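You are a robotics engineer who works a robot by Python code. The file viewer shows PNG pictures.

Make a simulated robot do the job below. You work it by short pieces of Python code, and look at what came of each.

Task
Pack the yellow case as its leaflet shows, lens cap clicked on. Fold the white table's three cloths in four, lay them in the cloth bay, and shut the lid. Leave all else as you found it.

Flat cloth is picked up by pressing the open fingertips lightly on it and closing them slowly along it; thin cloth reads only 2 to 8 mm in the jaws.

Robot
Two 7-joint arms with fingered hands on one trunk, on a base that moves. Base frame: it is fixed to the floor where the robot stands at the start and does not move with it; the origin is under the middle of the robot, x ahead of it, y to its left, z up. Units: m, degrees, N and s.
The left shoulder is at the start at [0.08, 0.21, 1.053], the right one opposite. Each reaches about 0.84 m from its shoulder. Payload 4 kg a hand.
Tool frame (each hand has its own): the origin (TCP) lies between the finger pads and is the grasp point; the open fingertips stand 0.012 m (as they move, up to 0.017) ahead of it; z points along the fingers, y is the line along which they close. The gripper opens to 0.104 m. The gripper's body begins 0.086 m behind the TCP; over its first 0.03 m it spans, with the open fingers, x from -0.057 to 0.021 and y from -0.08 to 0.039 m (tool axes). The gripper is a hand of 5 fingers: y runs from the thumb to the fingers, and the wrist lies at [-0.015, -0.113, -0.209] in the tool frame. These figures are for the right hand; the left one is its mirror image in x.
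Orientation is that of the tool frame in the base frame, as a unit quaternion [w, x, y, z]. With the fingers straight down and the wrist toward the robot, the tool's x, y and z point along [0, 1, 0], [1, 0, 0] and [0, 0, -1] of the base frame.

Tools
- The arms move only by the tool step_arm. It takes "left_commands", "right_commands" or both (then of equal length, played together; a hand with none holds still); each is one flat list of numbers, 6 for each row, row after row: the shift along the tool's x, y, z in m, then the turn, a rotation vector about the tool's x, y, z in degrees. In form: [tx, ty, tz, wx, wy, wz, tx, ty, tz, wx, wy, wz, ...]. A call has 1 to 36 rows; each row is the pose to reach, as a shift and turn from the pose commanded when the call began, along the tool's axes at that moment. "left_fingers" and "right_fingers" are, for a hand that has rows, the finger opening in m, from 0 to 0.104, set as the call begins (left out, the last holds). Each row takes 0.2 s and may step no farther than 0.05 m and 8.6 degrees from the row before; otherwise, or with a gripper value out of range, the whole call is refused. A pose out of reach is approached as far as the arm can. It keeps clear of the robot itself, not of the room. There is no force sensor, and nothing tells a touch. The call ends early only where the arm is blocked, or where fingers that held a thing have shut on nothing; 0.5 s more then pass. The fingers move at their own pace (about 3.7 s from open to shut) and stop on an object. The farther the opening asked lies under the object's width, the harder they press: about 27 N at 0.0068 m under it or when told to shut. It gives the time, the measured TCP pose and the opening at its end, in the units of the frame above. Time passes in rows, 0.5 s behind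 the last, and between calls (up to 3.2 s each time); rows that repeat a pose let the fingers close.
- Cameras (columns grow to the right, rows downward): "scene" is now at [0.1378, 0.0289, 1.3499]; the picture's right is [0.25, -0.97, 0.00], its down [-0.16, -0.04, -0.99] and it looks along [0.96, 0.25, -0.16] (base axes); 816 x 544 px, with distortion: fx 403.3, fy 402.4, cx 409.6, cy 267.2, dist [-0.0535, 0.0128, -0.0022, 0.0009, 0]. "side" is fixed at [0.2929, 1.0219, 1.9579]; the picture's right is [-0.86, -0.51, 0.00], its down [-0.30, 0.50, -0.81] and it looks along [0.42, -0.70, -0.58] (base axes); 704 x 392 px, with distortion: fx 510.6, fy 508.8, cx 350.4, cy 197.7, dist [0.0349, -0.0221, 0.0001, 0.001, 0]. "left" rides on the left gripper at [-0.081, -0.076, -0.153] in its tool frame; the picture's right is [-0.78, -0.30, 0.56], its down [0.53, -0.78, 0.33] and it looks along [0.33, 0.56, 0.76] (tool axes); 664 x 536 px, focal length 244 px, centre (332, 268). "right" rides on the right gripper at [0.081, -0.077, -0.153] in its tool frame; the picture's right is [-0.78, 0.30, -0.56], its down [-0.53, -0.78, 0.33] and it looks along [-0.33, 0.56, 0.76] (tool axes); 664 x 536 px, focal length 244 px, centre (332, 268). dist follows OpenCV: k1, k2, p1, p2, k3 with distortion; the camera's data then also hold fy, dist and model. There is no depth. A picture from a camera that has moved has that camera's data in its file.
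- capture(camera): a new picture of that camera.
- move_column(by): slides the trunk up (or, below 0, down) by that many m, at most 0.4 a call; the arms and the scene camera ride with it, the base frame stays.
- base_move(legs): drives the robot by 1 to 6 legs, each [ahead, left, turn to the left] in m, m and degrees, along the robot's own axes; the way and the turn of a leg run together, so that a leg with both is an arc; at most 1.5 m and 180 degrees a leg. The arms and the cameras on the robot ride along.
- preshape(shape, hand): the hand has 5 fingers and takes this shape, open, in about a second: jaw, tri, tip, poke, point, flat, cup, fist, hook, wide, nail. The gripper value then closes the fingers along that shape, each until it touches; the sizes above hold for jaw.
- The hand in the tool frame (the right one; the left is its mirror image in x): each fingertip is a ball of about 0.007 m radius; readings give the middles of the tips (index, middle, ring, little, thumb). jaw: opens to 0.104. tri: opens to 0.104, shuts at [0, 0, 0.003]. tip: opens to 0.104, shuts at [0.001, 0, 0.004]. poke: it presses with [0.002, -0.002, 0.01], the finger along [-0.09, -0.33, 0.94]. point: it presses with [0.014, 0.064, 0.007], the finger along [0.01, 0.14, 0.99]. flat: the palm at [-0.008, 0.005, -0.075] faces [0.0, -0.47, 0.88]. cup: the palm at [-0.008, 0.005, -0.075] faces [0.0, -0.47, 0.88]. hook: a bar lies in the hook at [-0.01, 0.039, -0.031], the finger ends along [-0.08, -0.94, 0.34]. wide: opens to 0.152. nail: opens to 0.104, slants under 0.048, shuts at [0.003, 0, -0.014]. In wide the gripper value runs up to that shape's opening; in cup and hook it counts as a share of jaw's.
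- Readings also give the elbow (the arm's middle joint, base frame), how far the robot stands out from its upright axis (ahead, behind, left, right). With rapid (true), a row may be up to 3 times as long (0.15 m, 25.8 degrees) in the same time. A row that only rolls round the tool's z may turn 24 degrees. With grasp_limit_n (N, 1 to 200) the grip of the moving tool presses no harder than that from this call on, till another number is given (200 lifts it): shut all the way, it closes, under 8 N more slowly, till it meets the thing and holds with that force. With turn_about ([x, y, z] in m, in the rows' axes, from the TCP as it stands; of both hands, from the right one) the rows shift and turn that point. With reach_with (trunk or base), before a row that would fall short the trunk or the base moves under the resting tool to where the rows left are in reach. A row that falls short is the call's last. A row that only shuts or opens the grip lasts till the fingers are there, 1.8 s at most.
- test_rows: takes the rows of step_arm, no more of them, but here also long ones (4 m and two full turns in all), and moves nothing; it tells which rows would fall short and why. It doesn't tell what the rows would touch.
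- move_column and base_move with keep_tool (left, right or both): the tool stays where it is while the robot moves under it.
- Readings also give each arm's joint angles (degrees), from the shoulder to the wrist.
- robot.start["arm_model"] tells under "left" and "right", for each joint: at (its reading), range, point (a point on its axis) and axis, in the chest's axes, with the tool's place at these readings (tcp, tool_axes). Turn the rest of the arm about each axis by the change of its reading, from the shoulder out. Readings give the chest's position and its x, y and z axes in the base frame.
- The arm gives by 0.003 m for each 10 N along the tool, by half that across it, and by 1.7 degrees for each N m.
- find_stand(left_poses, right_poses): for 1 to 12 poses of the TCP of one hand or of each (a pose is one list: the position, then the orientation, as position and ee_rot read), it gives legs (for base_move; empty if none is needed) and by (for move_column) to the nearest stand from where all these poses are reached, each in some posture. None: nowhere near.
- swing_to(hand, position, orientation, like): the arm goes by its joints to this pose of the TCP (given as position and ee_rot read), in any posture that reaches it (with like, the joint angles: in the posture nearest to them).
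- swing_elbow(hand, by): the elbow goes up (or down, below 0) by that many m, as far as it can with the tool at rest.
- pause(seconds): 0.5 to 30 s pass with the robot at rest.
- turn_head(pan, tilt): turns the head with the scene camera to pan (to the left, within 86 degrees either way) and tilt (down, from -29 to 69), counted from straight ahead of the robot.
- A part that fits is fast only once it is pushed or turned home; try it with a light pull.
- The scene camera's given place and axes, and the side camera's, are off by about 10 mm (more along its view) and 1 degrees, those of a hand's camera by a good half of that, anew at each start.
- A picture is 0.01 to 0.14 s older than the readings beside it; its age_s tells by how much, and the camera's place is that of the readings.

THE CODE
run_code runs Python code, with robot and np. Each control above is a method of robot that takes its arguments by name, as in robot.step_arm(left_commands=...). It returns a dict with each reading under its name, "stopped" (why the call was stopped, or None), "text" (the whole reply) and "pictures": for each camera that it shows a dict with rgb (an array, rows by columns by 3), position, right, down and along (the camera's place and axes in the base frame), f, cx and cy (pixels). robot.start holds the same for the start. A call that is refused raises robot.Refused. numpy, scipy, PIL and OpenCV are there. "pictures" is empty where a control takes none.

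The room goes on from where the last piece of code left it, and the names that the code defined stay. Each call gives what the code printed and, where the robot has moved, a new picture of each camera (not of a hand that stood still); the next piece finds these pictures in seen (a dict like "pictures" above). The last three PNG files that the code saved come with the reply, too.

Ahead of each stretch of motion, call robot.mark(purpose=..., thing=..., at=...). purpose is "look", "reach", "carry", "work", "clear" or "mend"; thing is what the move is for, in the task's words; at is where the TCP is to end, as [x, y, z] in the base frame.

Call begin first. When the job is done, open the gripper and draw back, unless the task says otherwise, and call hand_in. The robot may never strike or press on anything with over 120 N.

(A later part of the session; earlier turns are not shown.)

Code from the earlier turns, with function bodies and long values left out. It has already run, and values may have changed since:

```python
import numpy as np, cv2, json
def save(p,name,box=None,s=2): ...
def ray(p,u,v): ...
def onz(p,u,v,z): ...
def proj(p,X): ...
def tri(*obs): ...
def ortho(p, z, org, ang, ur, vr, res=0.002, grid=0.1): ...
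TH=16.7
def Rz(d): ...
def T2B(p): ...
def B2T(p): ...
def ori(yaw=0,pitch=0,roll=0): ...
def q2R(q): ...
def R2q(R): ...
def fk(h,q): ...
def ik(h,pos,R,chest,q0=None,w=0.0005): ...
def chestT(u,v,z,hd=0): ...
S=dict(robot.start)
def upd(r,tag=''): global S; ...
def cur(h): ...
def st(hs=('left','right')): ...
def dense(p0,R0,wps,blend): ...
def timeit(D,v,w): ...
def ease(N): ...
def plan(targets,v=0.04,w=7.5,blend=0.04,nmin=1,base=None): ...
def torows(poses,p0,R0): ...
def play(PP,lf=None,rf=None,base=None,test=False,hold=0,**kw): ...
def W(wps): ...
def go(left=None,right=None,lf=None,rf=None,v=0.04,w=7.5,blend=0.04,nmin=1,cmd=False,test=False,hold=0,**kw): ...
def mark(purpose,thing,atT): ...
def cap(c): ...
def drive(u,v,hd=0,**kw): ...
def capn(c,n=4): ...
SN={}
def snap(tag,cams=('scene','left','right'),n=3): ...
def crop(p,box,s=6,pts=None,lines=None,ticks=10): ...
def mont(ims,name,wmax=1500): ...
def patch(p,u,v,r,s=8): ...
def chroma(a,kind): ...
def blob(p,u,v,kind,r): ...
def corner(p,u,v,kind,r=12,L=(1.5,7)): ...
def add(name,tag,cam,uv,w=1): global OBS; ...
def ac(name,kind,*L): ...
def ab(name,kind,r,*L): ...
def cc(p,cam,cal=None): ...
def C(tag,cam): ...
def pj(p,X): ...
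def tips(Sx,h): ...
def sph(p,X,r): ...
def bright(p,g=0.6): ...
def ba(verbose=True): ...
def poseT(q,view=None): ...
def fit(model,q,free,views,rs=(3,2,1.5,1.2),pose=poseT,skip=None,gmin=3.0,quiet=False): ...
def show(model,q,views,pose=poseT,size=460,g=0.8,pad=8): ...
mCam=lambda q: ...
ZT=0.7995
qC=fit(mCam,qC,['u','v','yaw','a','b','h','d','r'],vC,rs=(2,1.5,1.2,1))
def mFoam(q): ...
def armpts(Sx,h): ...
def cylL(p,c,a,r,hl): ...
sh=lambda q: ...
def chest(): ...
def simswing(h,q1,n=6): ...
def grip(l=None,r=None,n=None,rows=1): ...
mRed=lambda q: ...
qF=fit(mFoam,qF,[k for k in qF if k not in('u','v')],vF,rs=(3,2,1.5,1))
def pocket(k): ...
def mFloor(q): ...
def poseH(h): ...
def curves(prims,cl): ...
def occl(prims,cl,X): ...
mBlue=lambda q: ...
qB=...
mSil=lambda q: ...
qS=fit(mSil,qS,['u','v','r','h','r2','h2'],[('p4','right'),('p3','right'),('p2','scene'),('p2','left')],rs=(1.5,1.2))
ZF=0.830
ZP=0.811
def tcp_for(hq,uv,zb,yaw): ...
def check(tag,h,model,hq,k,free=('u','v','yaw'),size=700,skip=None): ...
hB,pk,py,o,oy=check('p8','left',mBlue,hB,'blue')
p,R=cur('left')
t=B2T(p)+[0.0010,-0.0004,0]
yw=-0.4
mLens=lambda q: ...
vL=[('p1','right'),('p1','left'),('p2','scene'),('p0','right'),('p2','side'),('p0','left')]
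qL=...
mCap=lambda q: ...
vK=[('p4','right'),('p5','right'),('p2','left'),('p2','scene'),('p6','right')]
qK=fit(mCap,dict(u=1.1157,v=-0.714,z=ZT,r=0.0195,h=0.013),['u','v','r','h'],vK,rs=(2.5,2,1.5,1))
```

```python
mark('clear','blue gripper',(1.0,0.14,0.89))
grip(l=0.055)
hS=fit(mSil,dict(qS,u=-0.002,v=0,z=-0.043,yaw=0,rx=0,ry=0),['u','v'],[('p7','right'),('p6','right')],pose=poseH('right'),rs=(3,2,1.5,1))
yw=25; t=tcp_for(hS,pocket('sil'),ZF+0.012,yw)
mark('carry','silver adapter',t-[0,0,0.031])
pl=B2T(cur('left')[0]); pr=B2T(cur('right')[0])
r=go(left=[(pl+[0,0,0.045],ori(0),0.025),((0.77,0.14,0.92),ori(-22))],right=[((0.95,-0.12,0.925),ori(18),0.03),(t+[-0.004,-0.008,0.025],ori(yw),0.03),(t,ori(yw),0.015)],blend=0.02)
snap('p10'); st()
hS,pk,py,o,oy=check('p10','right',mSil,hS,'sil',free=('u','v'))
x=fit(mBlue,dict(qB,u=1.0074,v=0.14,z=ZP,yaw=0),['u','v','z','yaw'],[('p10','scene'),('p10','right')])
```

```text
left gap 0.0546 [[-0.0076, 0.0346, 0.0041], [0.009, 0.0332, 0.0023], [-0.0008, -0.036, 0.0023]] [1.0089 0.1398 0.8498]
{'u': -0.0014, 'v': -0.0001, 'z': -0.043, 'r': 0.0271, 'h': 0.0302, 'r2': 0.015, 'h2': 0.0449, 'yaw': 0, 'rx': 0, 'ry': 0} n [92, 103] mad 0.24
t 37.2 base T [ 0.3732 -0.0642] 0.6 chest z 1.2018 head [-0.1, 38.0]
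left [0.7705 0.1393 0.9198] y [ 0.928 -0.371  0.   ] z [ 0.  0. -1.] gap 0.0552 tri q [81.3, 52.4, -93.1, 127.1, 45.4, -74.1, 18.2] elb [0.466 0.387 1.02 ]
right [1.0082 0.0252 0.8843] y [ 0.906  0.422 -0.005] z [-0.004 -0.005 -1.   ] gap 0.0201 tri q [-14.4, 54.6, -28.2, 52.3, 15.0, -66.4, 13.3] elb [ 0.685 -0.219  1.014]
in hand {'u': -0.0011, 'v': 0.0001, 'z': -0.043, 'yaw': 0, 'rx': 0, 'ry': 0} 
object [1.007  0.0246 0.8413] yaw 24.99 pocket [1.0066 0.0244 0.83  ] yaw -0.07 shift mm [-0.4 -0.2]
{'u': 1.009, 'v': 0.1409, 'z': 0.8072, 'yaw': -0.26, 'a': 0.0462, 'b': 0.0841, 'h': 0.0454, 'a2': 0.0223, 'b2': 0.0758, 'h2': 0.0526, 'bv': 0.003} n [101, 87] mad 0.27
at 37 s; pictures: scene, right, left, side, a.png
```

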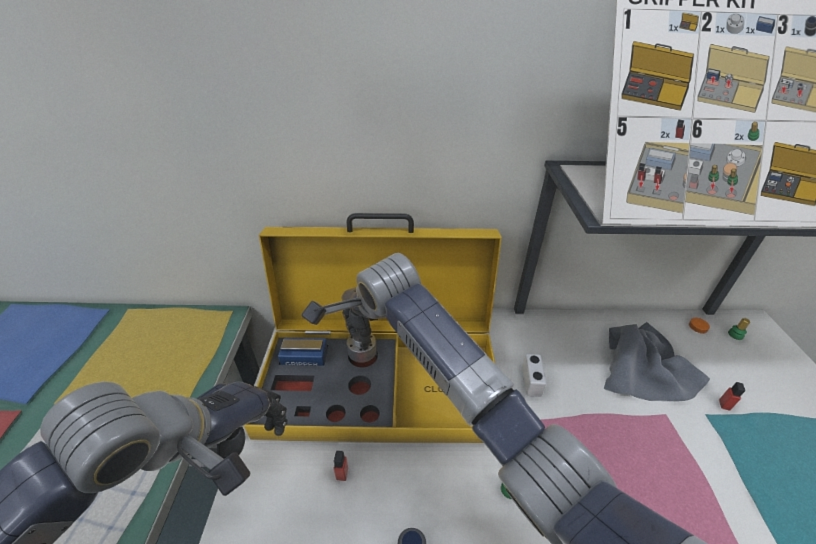

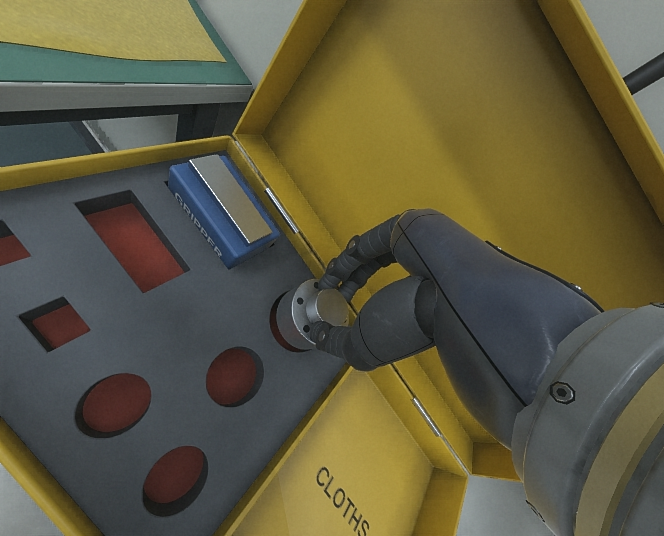

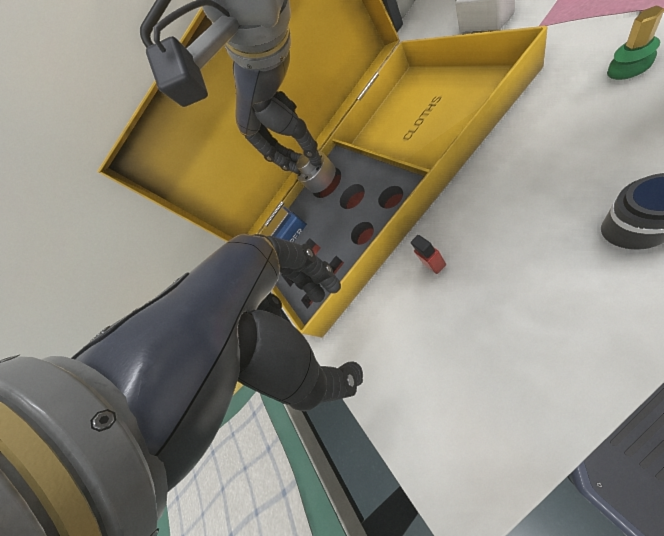

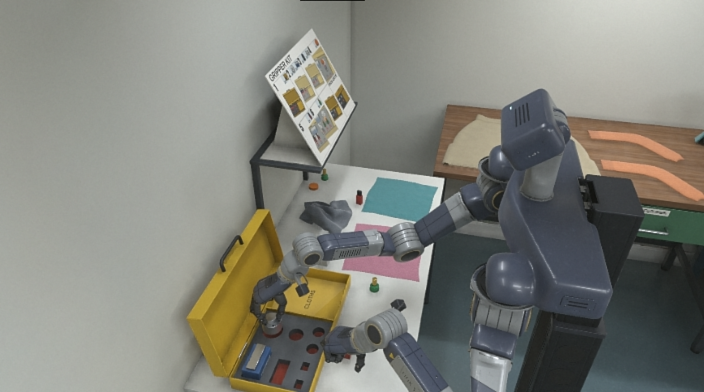

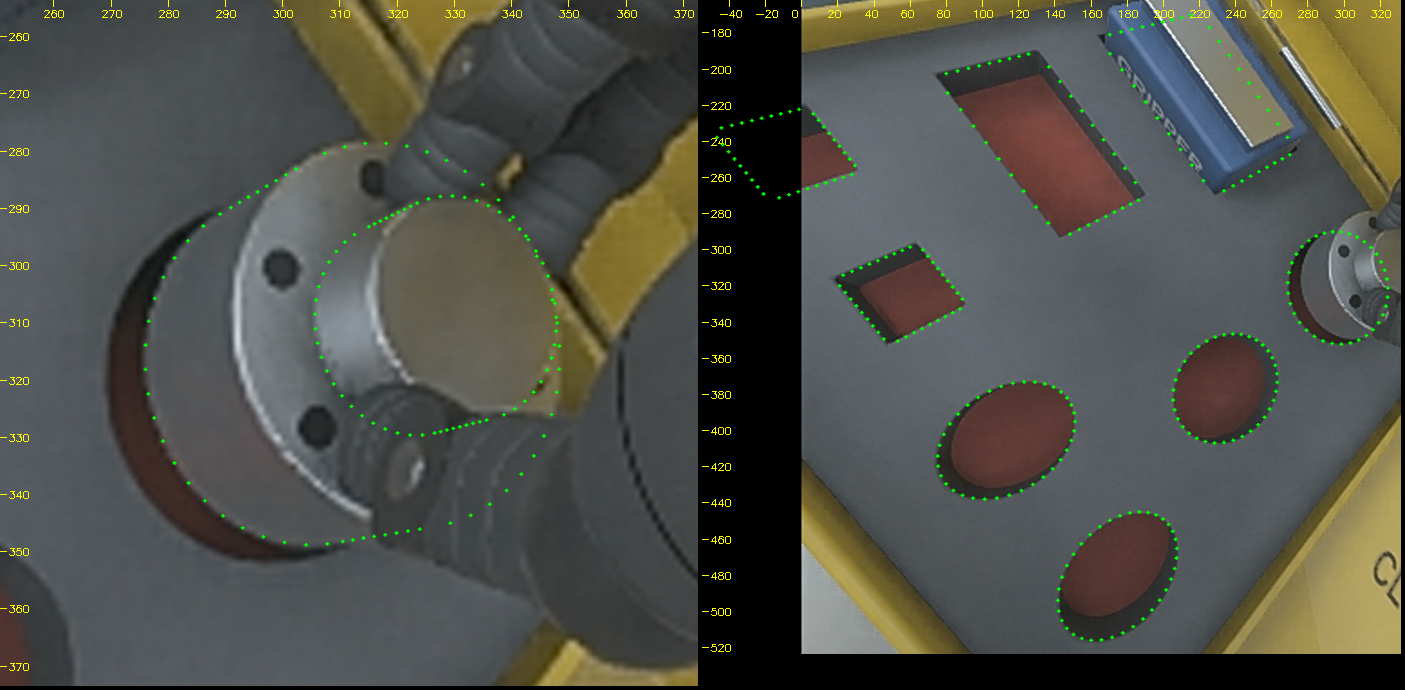

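```python
t=B2T(cur('right')[0])+[-0.0003,-0.0001,0]
r=go(right=[((t[0],t[1],0.875),ori(25)),((t[0],t[1],0.8535),ori(25))],v=0.008,blend=0.003)
st(['right']); snap('p11',('right','left'))
mont(show(mSil,hS,[('p11','right')],poseH('right'),size=700,pad=25),'a.png')
x=fit(mFloor,dict(u=qF['u'],v=qF['v'],z=qF['z'],yaw=qF['yaw'],d=0.019),['d'],[('p10','right'),('p8','left'),('p9','left')],rs=(3,2,1.5))
mCam=lambda q:[('box',0,0,0,q['h'],q['a'],q['b'],0.003),('circ',0,q['d'],0,q['h']+0.0003,q['r']),('circ',0,-q['d'],0,q['h']+0.0003,q['r'])]
qC=fit(mCam,dict(qC,a=0.029,b=0.069),['u','v','yaw','a','b','h','d','r'],[('p4','left'),('p5','left'),('p2','left'),('p2','scene'),('p10','scene'),('p2','side')],rs=(2.5,1.5,1.2,1))
mLens=lambda q:[('cyl',0,0,0,q['h'],q['r'],0.001),('cyl',0,0,q['h']-0.002,q['h2'],q['r2'],0.001),('circ',0,0,0,q['h2'],q['rg'])]
vL=[('p1','right'),('p1','left'),('p2','scene'),('p10','left'),('p0','right'),('p2','side'),('p0','left'),('p7','scene')]
qL=fit(mLens,dict(qL,h=0.044,r2=0.0155,h2=0.050,rg=0.013),['u','v','r','h','r2','h2','rg'],vL,rs=(2,1.5,1))
mont(show(mLens,qL,vL[1:4],size=480)+show(mCam,qC,[('p4','left'),('p10','scene')],size=480),'b.png')
```

```text
t 38.6 base T [ 0.3732 -0.0642] 0.6 chest z 1.2018 head [-0.1, 38.0]
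right [1.0086 0.0254 0.8538] y [0.906 0.422 0.005] z [ 0.004  0.005 -1.   ] gap 0.0201 tri q [-14.6, 52.2, -28.3, 50.0, 14.2, -61.4, 13.3] elb [ 0.677 -0.221  1.004]
{'u': 0.95, 'v': 0.08, 'z': 0.83, 'yaw': -0.05, 'd': 0.0197} n [55, 75, 50] mad 0.21
{'u': 0.9715, 'v': -0.3002, 'z': 0.7995, 'yaw': -94.93, 'a': 0.0285, 'b': 0.0692, 'h': 0.0428, 'd': 0.0189, 'r': 0.009} n [126, 89, 128, 124, 127, 129] mad 0.17
{'u': 0.6821, 'v': -0.0693, 'z': 0.7995, 'r': 0.0184, 'h': 0.0451, 'r2': 0.0176, 'h2': 0.0489, 'rg': 0.0162} n [86, 116, 98, 53, 118, 117, 119, 56] mad 0.28
at 39 s; pictures: scene, right, side, a.png, b.png
```

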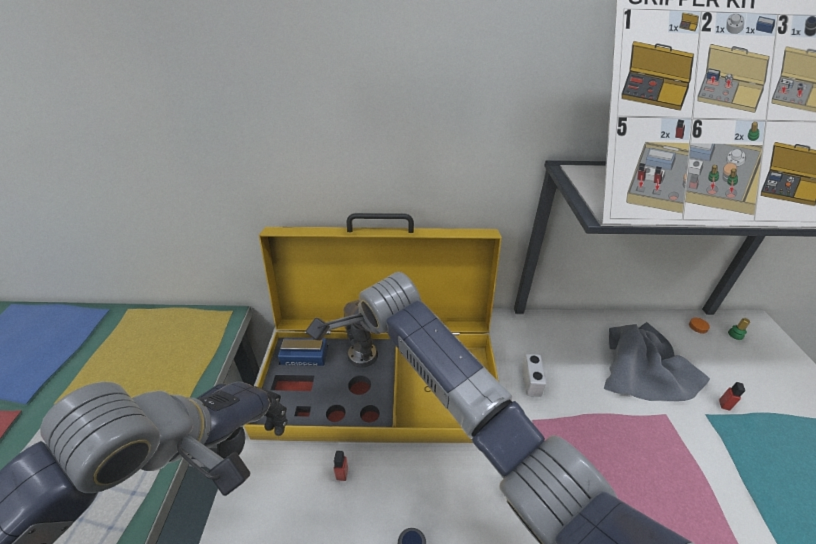

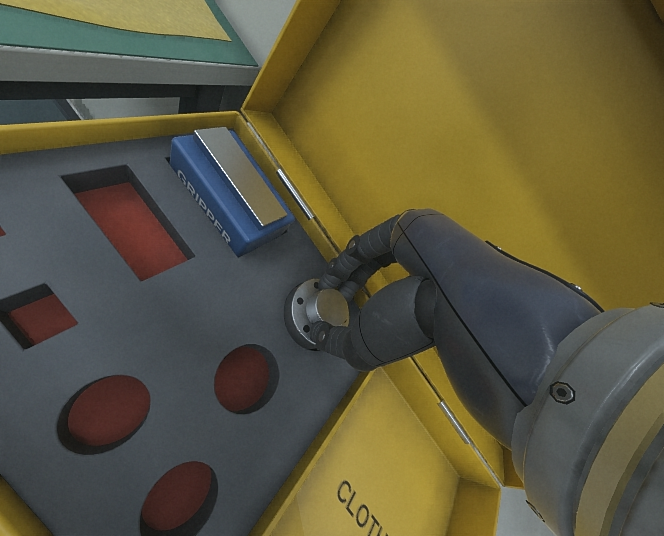

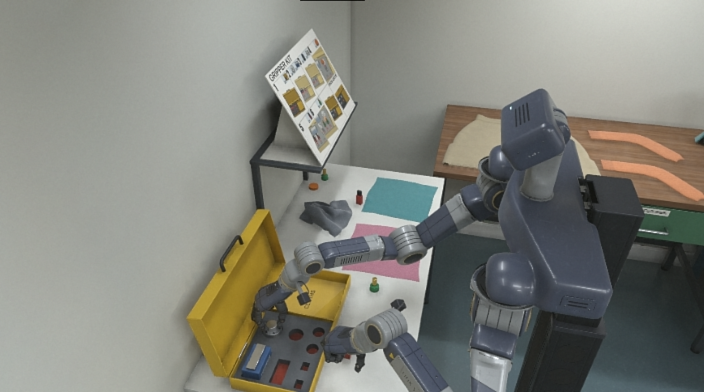

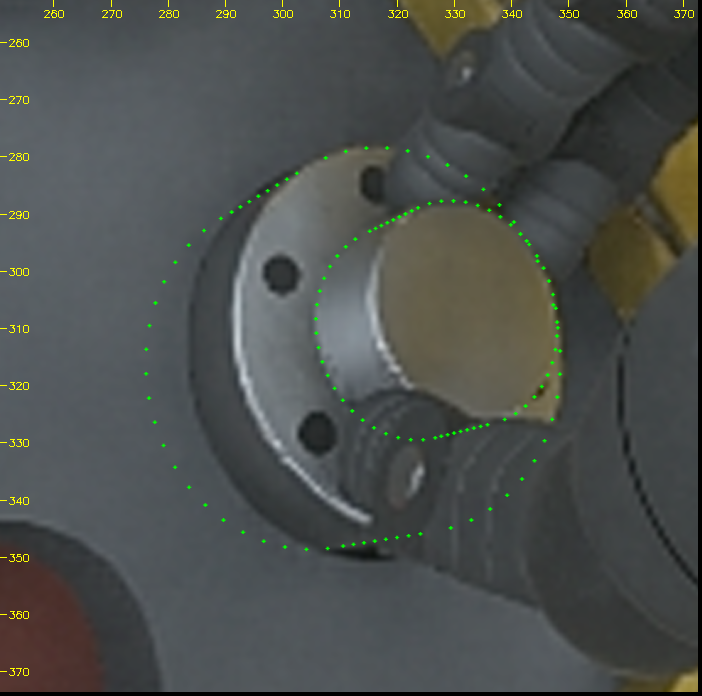

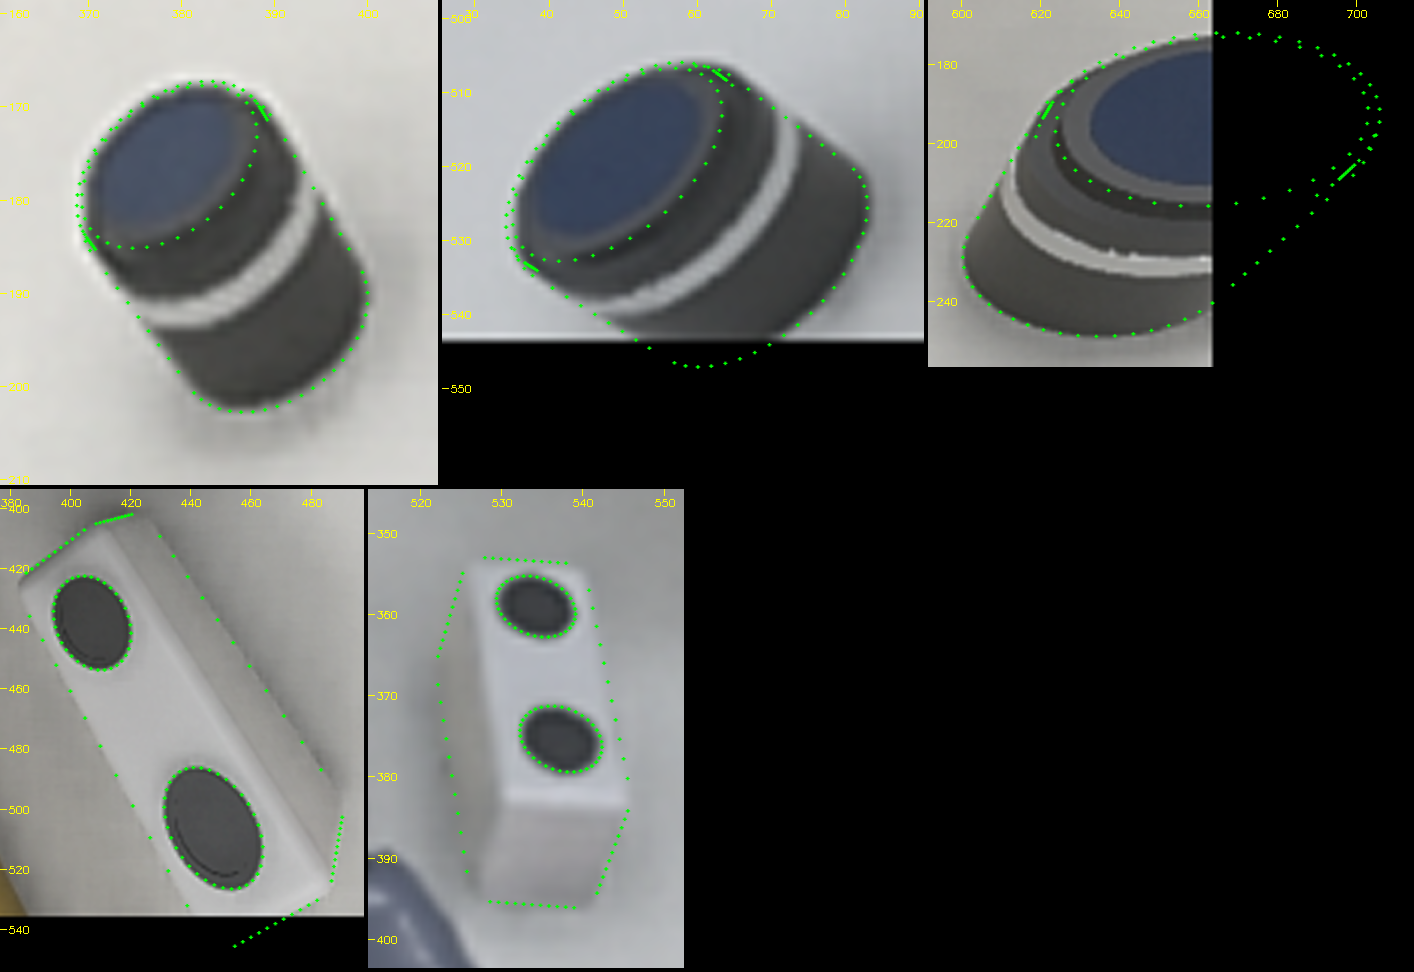

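```python
ZP=0.810
mark('clear','silver adapter',(1.0,0.02,0.89))
grip(r=0.036)
pr=B2T(cur('right')[0])
mark('reach','white camera and lens (leaflet step 3)',(qC['u'],qC['v'],0.872))
yC=qC['yaw']+180
a=dict(right=[(pr+[0,0,0.04],ori(25),0.025),((0.965,-0.2,0.89),ori(65)),((qC['u'],qC['v'],0.89),ori(yC)),((qC['u'],qC['v'],0.872),ori(yC),0.02)],
       left=[((0.74,0.08,0.92),ori(-32),0.012),((qL['u'],qL['v'],0.905),ori(-50)),((qL['u'],qL['v'],0.882),ori(-50),0.02)])
r=go(**a,test=True,blend=0.025)
if 'every row is in reach' in r['text']:
    r=go(**a,rf=0.046,lf=0.052,blend=0.025); st(); snap('p12')
    qC2=fit(mCam,qC,['u','v','yaw'],[('p12','right')],rs=(3,2,1.5)); qL2=fit(mLens,qL,['u','v','r2','h2','rg'],[('p12','left'),('p10','left'),('p2','scene')],rs=(3,2,1.5))
    mont(show(mCam,qC,[('p12','right')],pad=30,size=700)+show(mLens,qL2,[('p12','left')],pad=30,size=700),'a.png')
```

```text
right gap 0.0357 [[0.0086, 0.0246, 0.0045], [-0.0095, 0.0248, 0.0044], [0.0003, -0.0268, 0.0031]] [1.0087 0.0255 0.854 ]
12 rows; every row is in reach
left fingertips at the last pose, as now bent (base frame): [[0.697, 0.104, 0.877], [0.708, 0.118, 0.877], [0.681, 0.154, 0.936], [0.686, 0.164, 0.943], [0.643, 0.149, 0.878]]
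right fingertips at the last pose, as now bent (base frame): [[1.003, 0.014, 0.868], [1.02, 0.018, 0.868], [1.042, -0.01, 0.928], [1.053, -0.009, 0.934], [1.022, -0.034, 0.869]]
t 43.8 base T [ 0.3731 -0.0643] 0.6 chest z 1.2026 head [-0.1, 38.0]
left [ 0.6825 -0.0689  0.8813] y [ 0.646 -0.763 -0.004] z [-0.004  0.001 -1.   ] gap 0.0516 tri q [44.0, 41.1, -103.3, 126.5, 24.7, -76.6, 28.9] elb [0.581 0.304 0.98 ]
right [ 0.9711 -0.2998  0.872 ] y [ 0.087  0.996 -0.004] z [-0.001 -0.004 -1.   ] gap 0.0441 tri q [24.1, 58.7, -23.5, 40.4, 57.1, -97.1, -89.0] elb [ 0.68  -0.376  1.031]
{'u': 0.9717, 'v': -0.3014, 'z': 0.7995, 'yaw': -95.25, 'a': 0.0285, 'b': 0.0692, 'h': 0.0428, 'd': 0.0189, 'r': 0.009} n [127] mad 0.27
{'u': 0.682, 'v': -0.0691, 'z': 0.7995, 'r': 0.0184, 'h': 0.0451, 'r2': 0.0186, 'h2': 0.0456, 'rg': 0.0183} n [136, 65, 119] mad 0.3
at 44 s; pictures: scene, right, left, side, a.png
```

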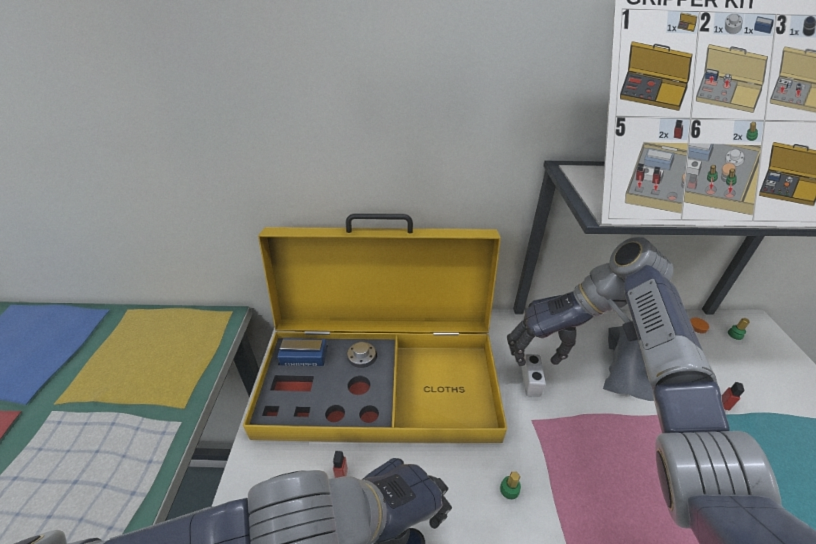

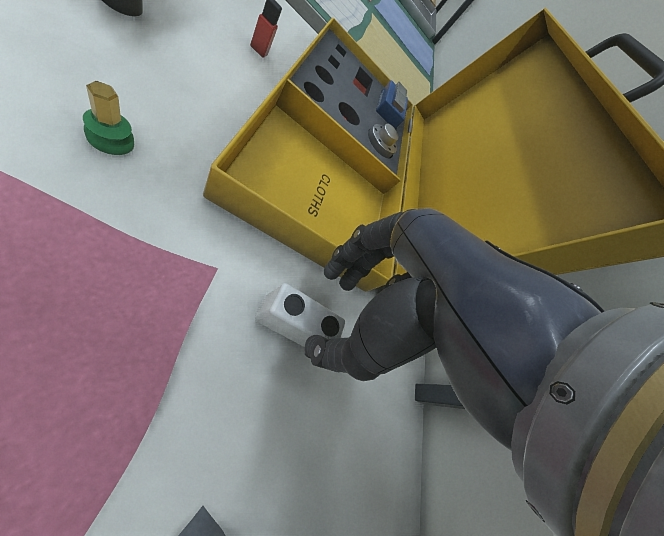

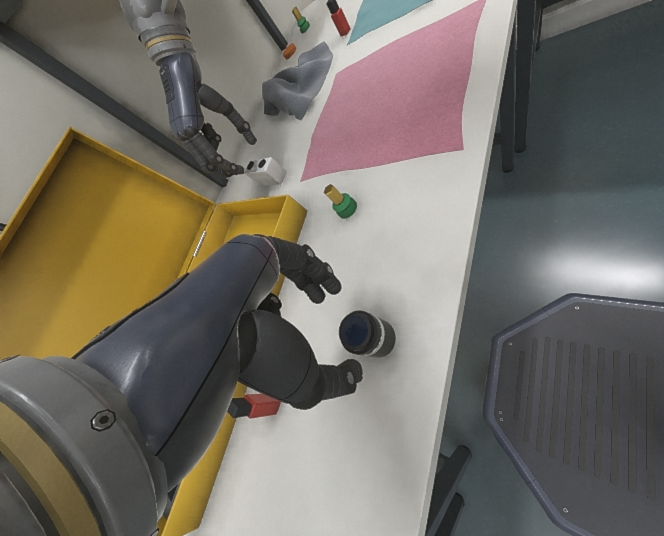

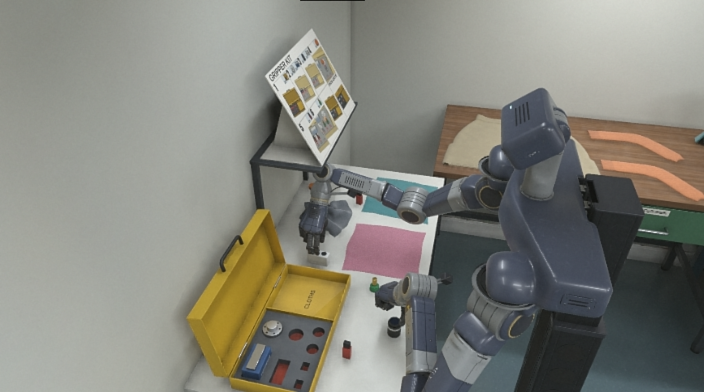

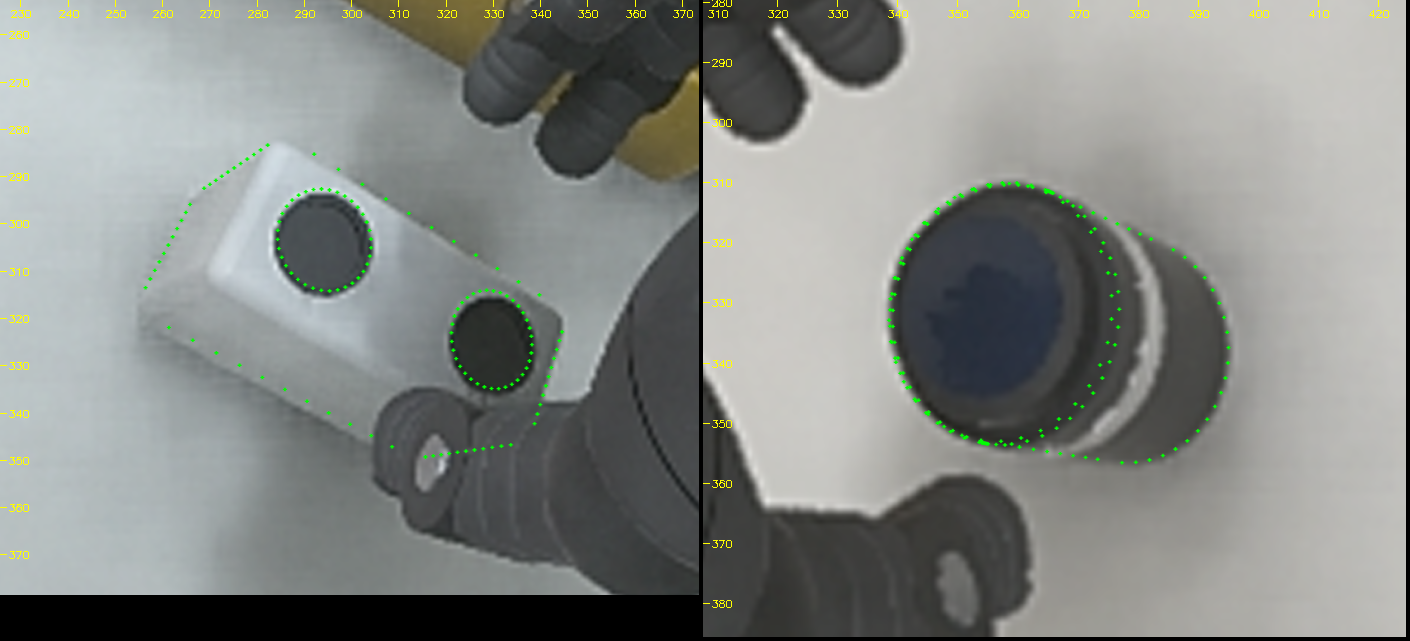

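```python
mark('reach','white camera and lens (leaflet step 3)',(qC['u'],qC['v'],0.838))
tl=np.array([qL['u'],qL['v'],0.841])+Rz(-50)@[0.0012,0,0]
r=go(right=[((qC['u'],-0.300,0.838),ori(yC))],left=[(tl,ori(-50))],v=0.02)
grip(0,0,12); snap('p13',('left','right'))
mLens=lambda q:[('cyl',0,0,0,q['h'],q['r'],0.001),('circ',0,0,0,q['h2'],q['rg'])]
qL=fit(mLens,dict(qL,h2=0.050,rg=0.0125),['u','v','r','h','h2','rg'],[('p12','left'),('p10','left'),('p2','scene'),('p1','right'),('p1','left'),('p7','scene')],rs=(1.5,1.2,1))
zl=ZT-B2T(cur('left')[0])[2]; zr=ZT-B2T(cur('right')[0])[2]
hL=fit(mLens,dict(qL,u=-0.001,v=0,z=zl,yaw=0,rx=0,ry=0),['u','v'],[('p13','left')],pose=poseH('left'),rs=(2,1.5,1))
hC=fit(mCam,dict(qC,u=-0.001,v=0,z=zr,yaw=0,rx=0,ry=0),['u','v','yaw'],[('p13','right')],pose=poseH('right'),rs=(3,2,1.5,1))
mont(show(mLens,hL,[('p13','left')],poseH('left'),size=600,pad=25)+show(mCam,hC,[('p13','right')],poseH('right'),size=600,pad=25),'a.png')
```

```text
left gap 0.03 [[-0.0083, 0.02, 0.0038], [0.0093, 0.0209, 0.0032], [0.0004, -0.0265, 0.0028]] [ 0.6831 -0.0704  0.8412]
right gap 0.0258 [[0.0077, 0.0216, 0.004], [-0.0089, 0.0198, 0.0035], [-0.0004, -0.0199, 0.0029]] [ 0.9719 -0.2996  0.8381]
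{'u': 0.682, 'v': -0.0692, 'z': 0.7995, 'r': 0.0184, 'h': 0.0461, 'r2': 0.0176, 'h2': 0.0504, 'rg': 0.0128} n [84, 55, 74, 59, 80, 38] mad 0.22
{'u': -0.0027, 'v': 0.0002, 'z': np.float64(-0.0417), 'r': 0.0184, 'h': 0.0461, 'r2': 0.0176, 'h2': 0.0504, 'rg': 0.0128, 'yaw': 0, 'rx': 0, 'ry': 0} n [71] mad 0.14
{'u': 0.0006, 'v': -0.0003, 'z': np.float64(-0.0386), 'yaw': -1.53, 'a': 0.0285, 'b': 0.0692, 'h': 0.0428, 'd': 0.0189, 'r': 0.009, 'rx': 0, 'ry': 0} n [83] mad 0.22
at 47 s; pictures: scene, right, left, side, a.png
```

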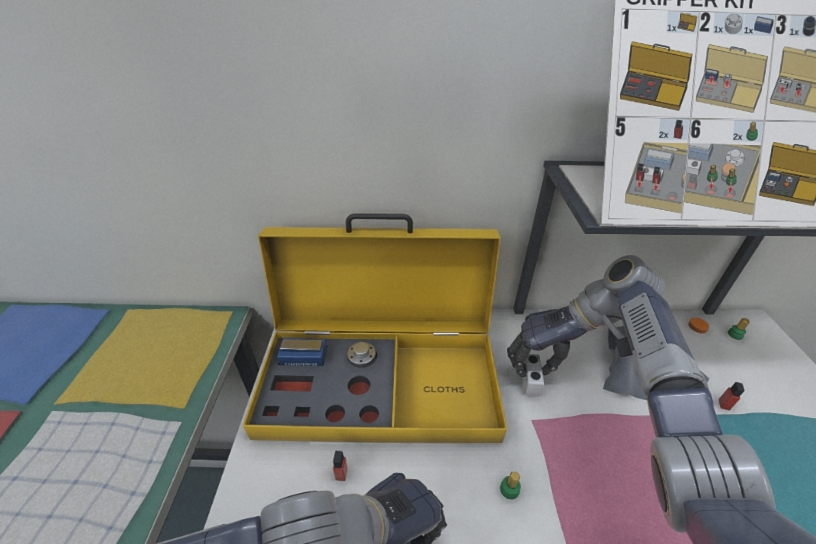

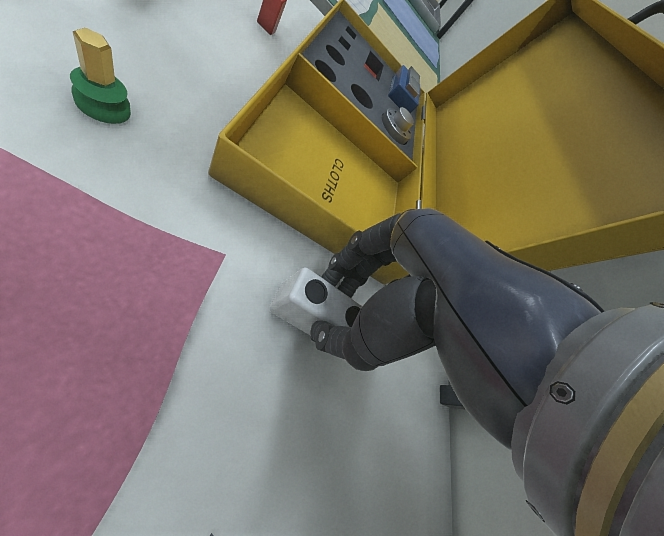

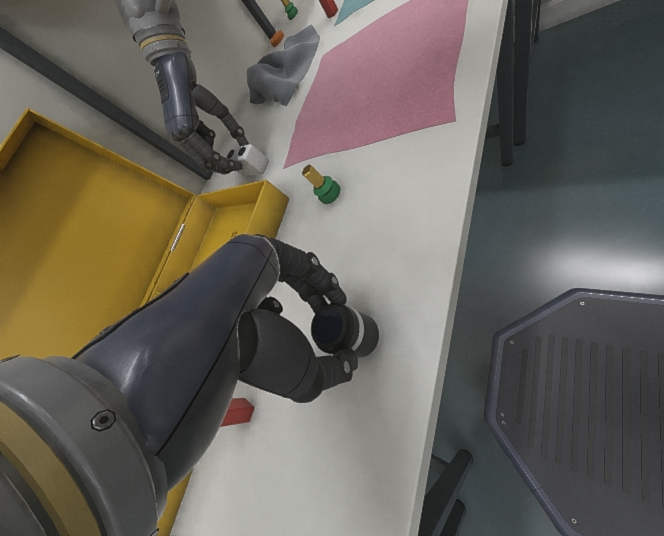

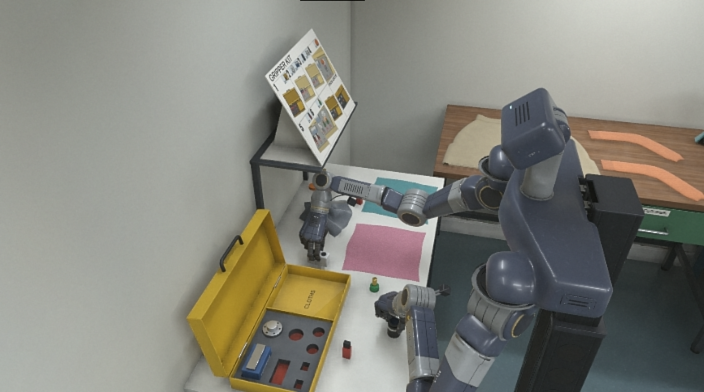

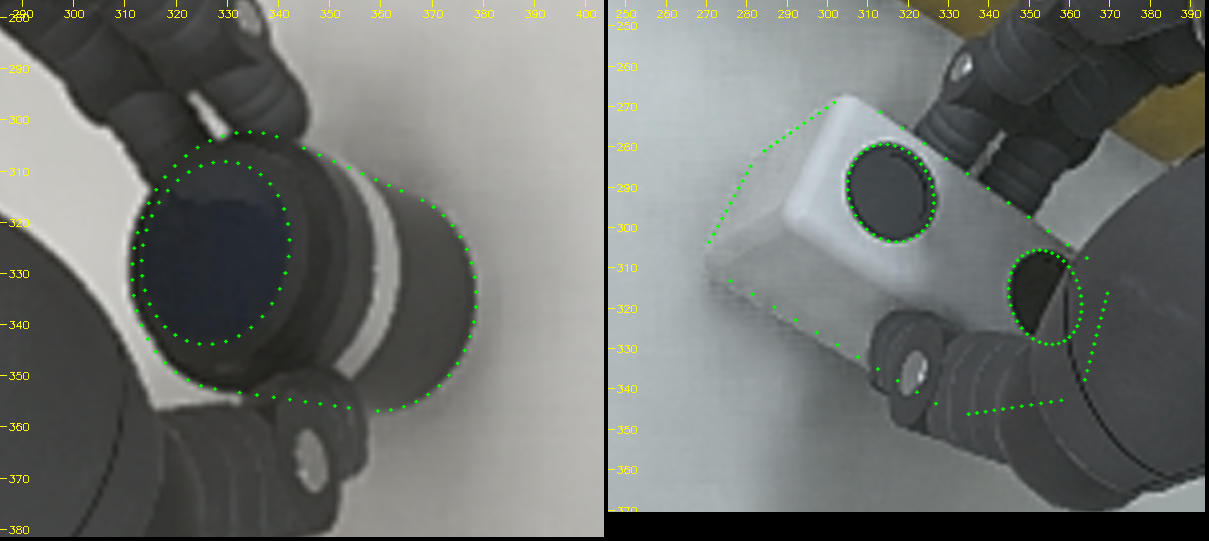

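```python
yw=-20; t=tcp_for(hL,pocket('lens'),ZF+0.012,yw)
mark('carry','lens and white camera',t-[0,0,0.032])
pl=B2T(cur('left')[0]); pr=B2T(cur('right')[0])
r=go(left=[(pl+[0,0,0.072],ori(-50),0.03),(t+[0,0,0.03],ori(yw)),(t,ori(yw),0.015)],right=[(pr+[0,0,0.055],ori(yC),0.025),((0.915,-0.22,0.905),ori(30))],blend=0.025)
snap('p14'); st()
hL,pk,py,o,oy=check('p14','left',mLens,hL,'lens',free=('u','v'))
```

```text
t 50.3 base T [ 0.3732 -0.0642] 0.6 chest z 1.2022 head [-0.1, 38.0]
left [0.9418 0.0241 0.8828] y [ 0.939 -0.345 -0.   ] z [ 0.001  0.003 -1.   ] gap 0.0291 tri q [31.8, 53.2, -72.5, 87.3, 35.6, -68.5, 25.8] elb [0.641 0.292 1.018]
right [ 0.9143 -0.2203  0.9044] y [ 0.866  0.5   -0.   ] z [ 0.002 -0.004 -1.   ] gap 0.0249 tri q [22.2, 30.9, -24.9, 95.4, 27.5, -87.9, -18.2] elb [ 0.582 -0.329  0.936]
in hand {'u': -0.0017, 'v': 0.0003, 'z': np.float64(-0.0417), 'yaw': 0, 'rx': 0, 'ry': 0} 
object [0.9404 0.025  0.8411] yaw -20.19 pocket [0.9393 0.0246 0.83  ] yaw 0.01 shift mm [-1.  -0.4]
at 50 s; pictures: scene, right, left, side, a.png
```

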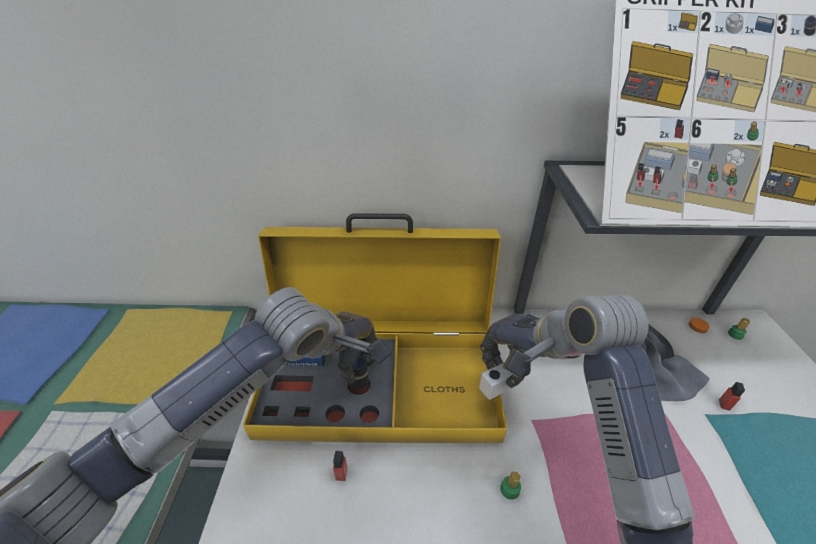

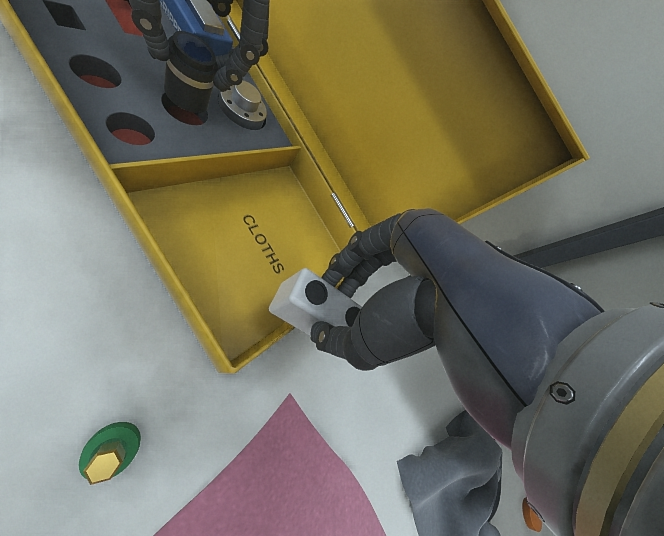

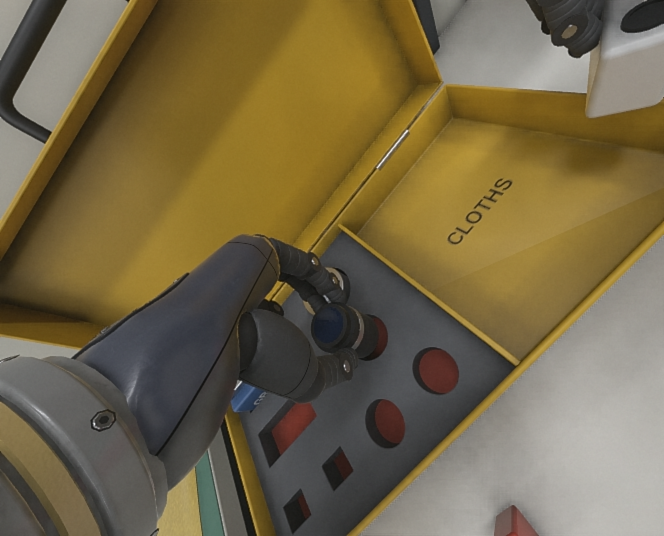

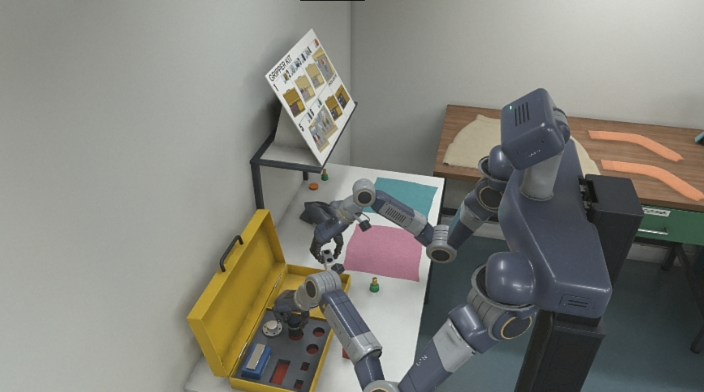

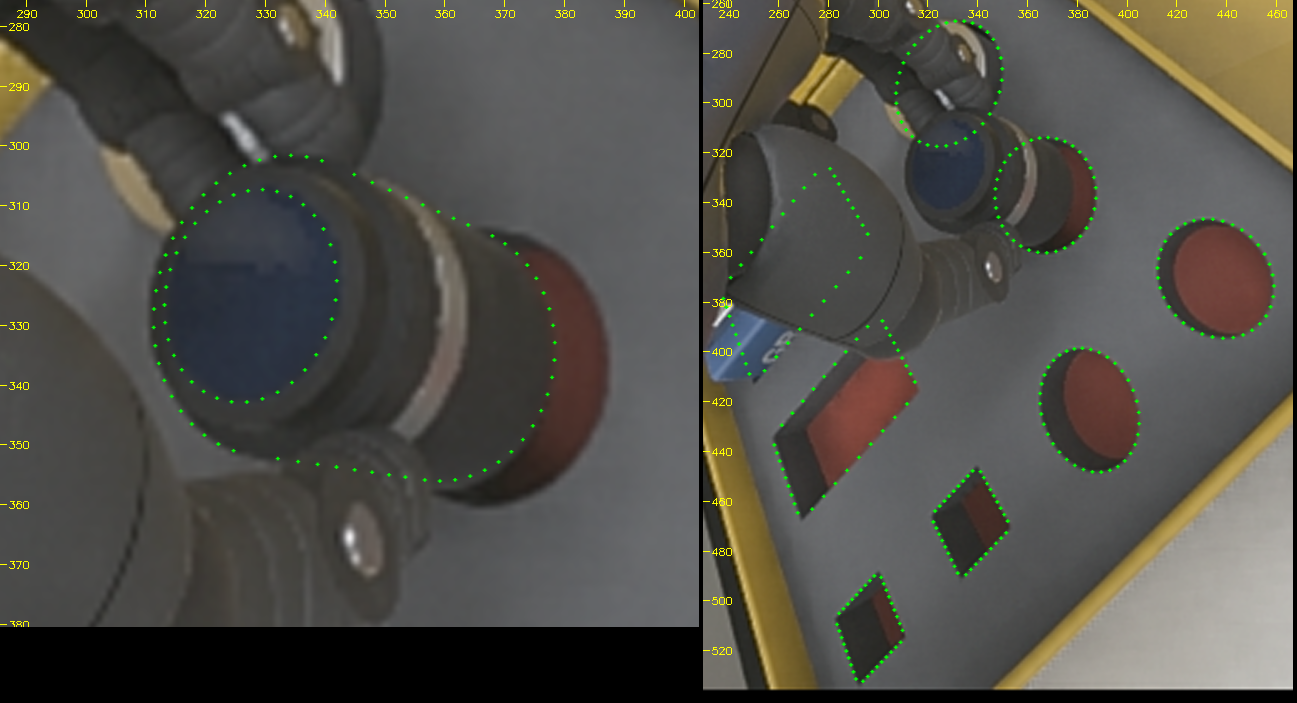

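```python
t=B2T(cur('left')[0])+[-0.0008,-0.0004,0]
r=go(left=[((t[0],t[1],0.875),ori(-20)),((t[0],t[1],0.852),ori(-20))],v=0.008,blend=0.003)
st(['left']); snap('p15',('right','left'))
x=fit(mLens,hL,['u','v','z'],[('p15','left')],pose=poseH('left'),rs=(2,1.5,1))
mont(show(mLens,hL,[('p15','left')],poseH('left'),size=600,pad=25)+[crop(bright(SN['p15']['right']),(120,10,290,170),4)],'a.png')
```

```text
t 51.9 base T [ 0.3732 -0.0642] 0.6 chest z 1.2022 head [-0.1, 38.0]
left [0.9408 0.0235 0.8524] y [ 0.941 -0.337 -0.001] z [-0.001  0.002 -1.   ] gap 0.0294 tri q [32.1, 49.8, -74.1, 85.1, 32.5, -64.9, 25.7] elb [0.631 0.287 1.004]
{'u': -0.0028, 'v': -0.0014, 'z': -0.0387, 'r': 0.0184, 'h': 0.0461, 'r2': 0.0176, 'h2': 0.0504, 'rg': 0.0128, 'yaw': 0, 'rx': 0, 'ry': 0} n [56] mad 0.18
at 52 s; pictures: scene, left, side, a.png
```

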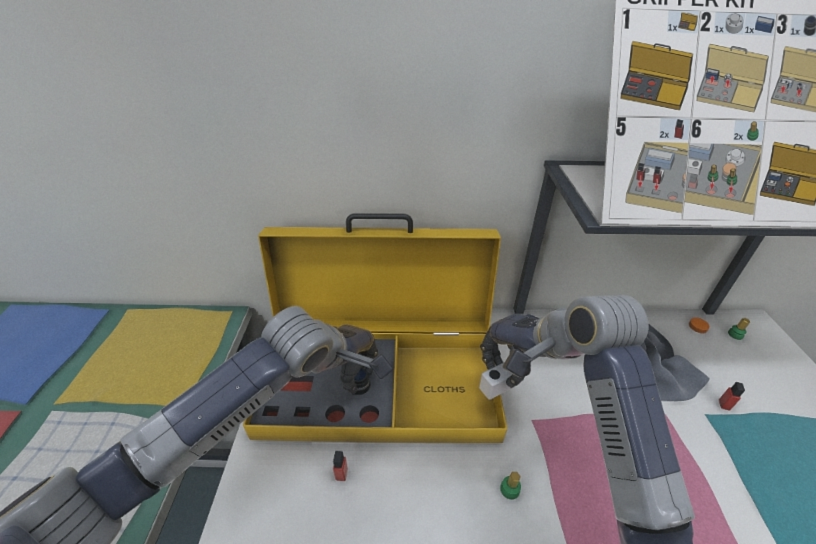

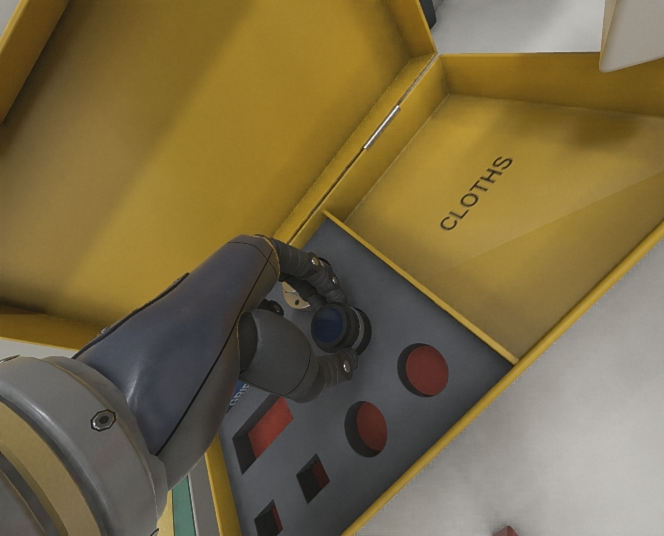

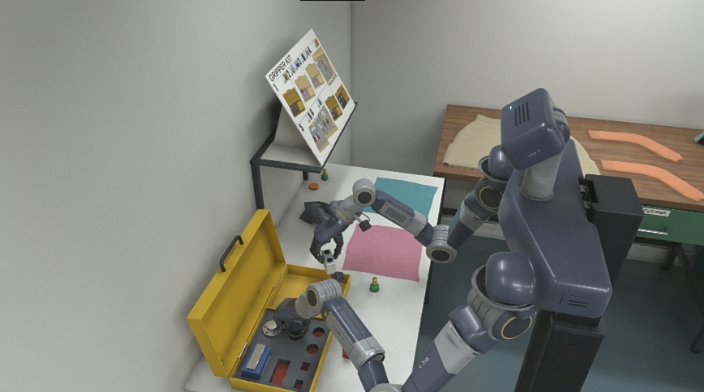

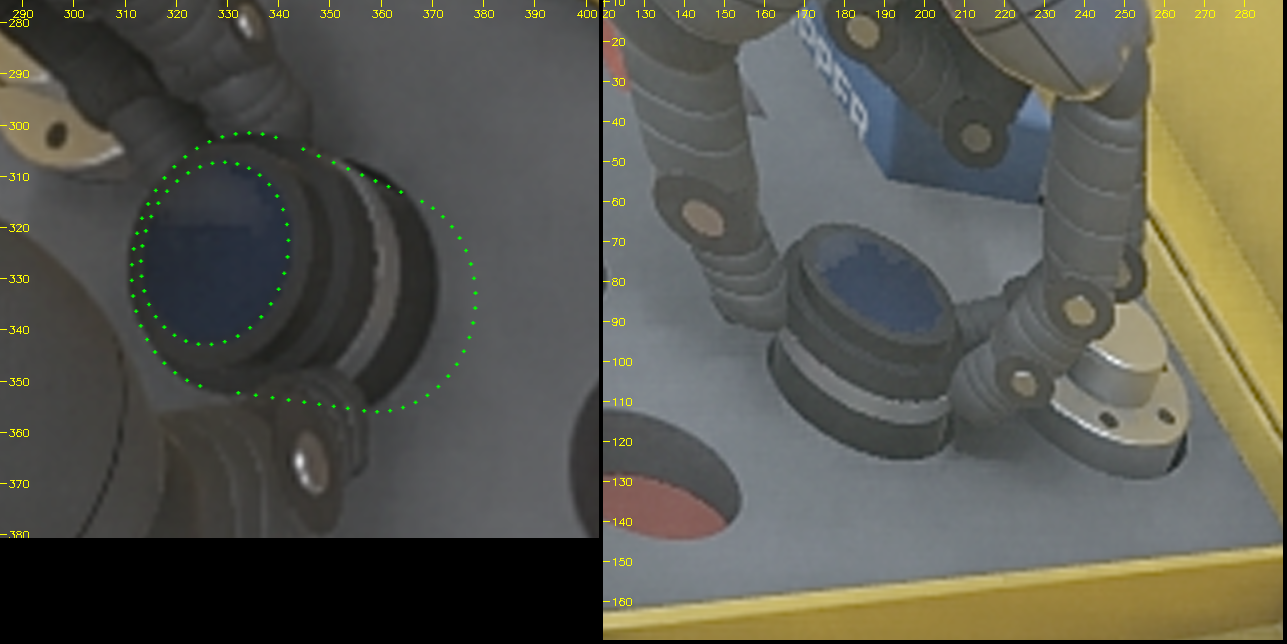

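```python
pL,RL=cur('left')
mont([crop(bright(SN['p15']['left']),(250,225,370,400),5)],'a.png')
# intersect right-camera rays with the index finger's inner side plane (tool x=-0.015) and the thumb's (x=-0.008)
for nm,uv,x0 in (('DIP',(224.5,105),-0.0155),('PIP',(239,87),-0.0165),('thumbIP',(144.5,64),-0.009)):
    o,d=ray(C('p15','right'),*uv); o=RL.T@(o-pL); d=RL.T@d; print(nm,o+d*(x0-o[0])/d[0])
print(S['left_fingertips'])
```

```text
DIP [-0.0155  0.0275 -0.0086]
PIP [-0.0165  0.0349 -0.0332]
thumbIP [-0.009  -0.036  -0.0177]
[[-0.0083, 0.02, 0.0038], [0.0093, 0.0209, 0.0032], [0.0248, -0.0052, -0.0661], [0.0373, -0.0047, -0.071], [-0.0001, -0.0259, 0.0029]]
at 52 s; pictures: a.png
```

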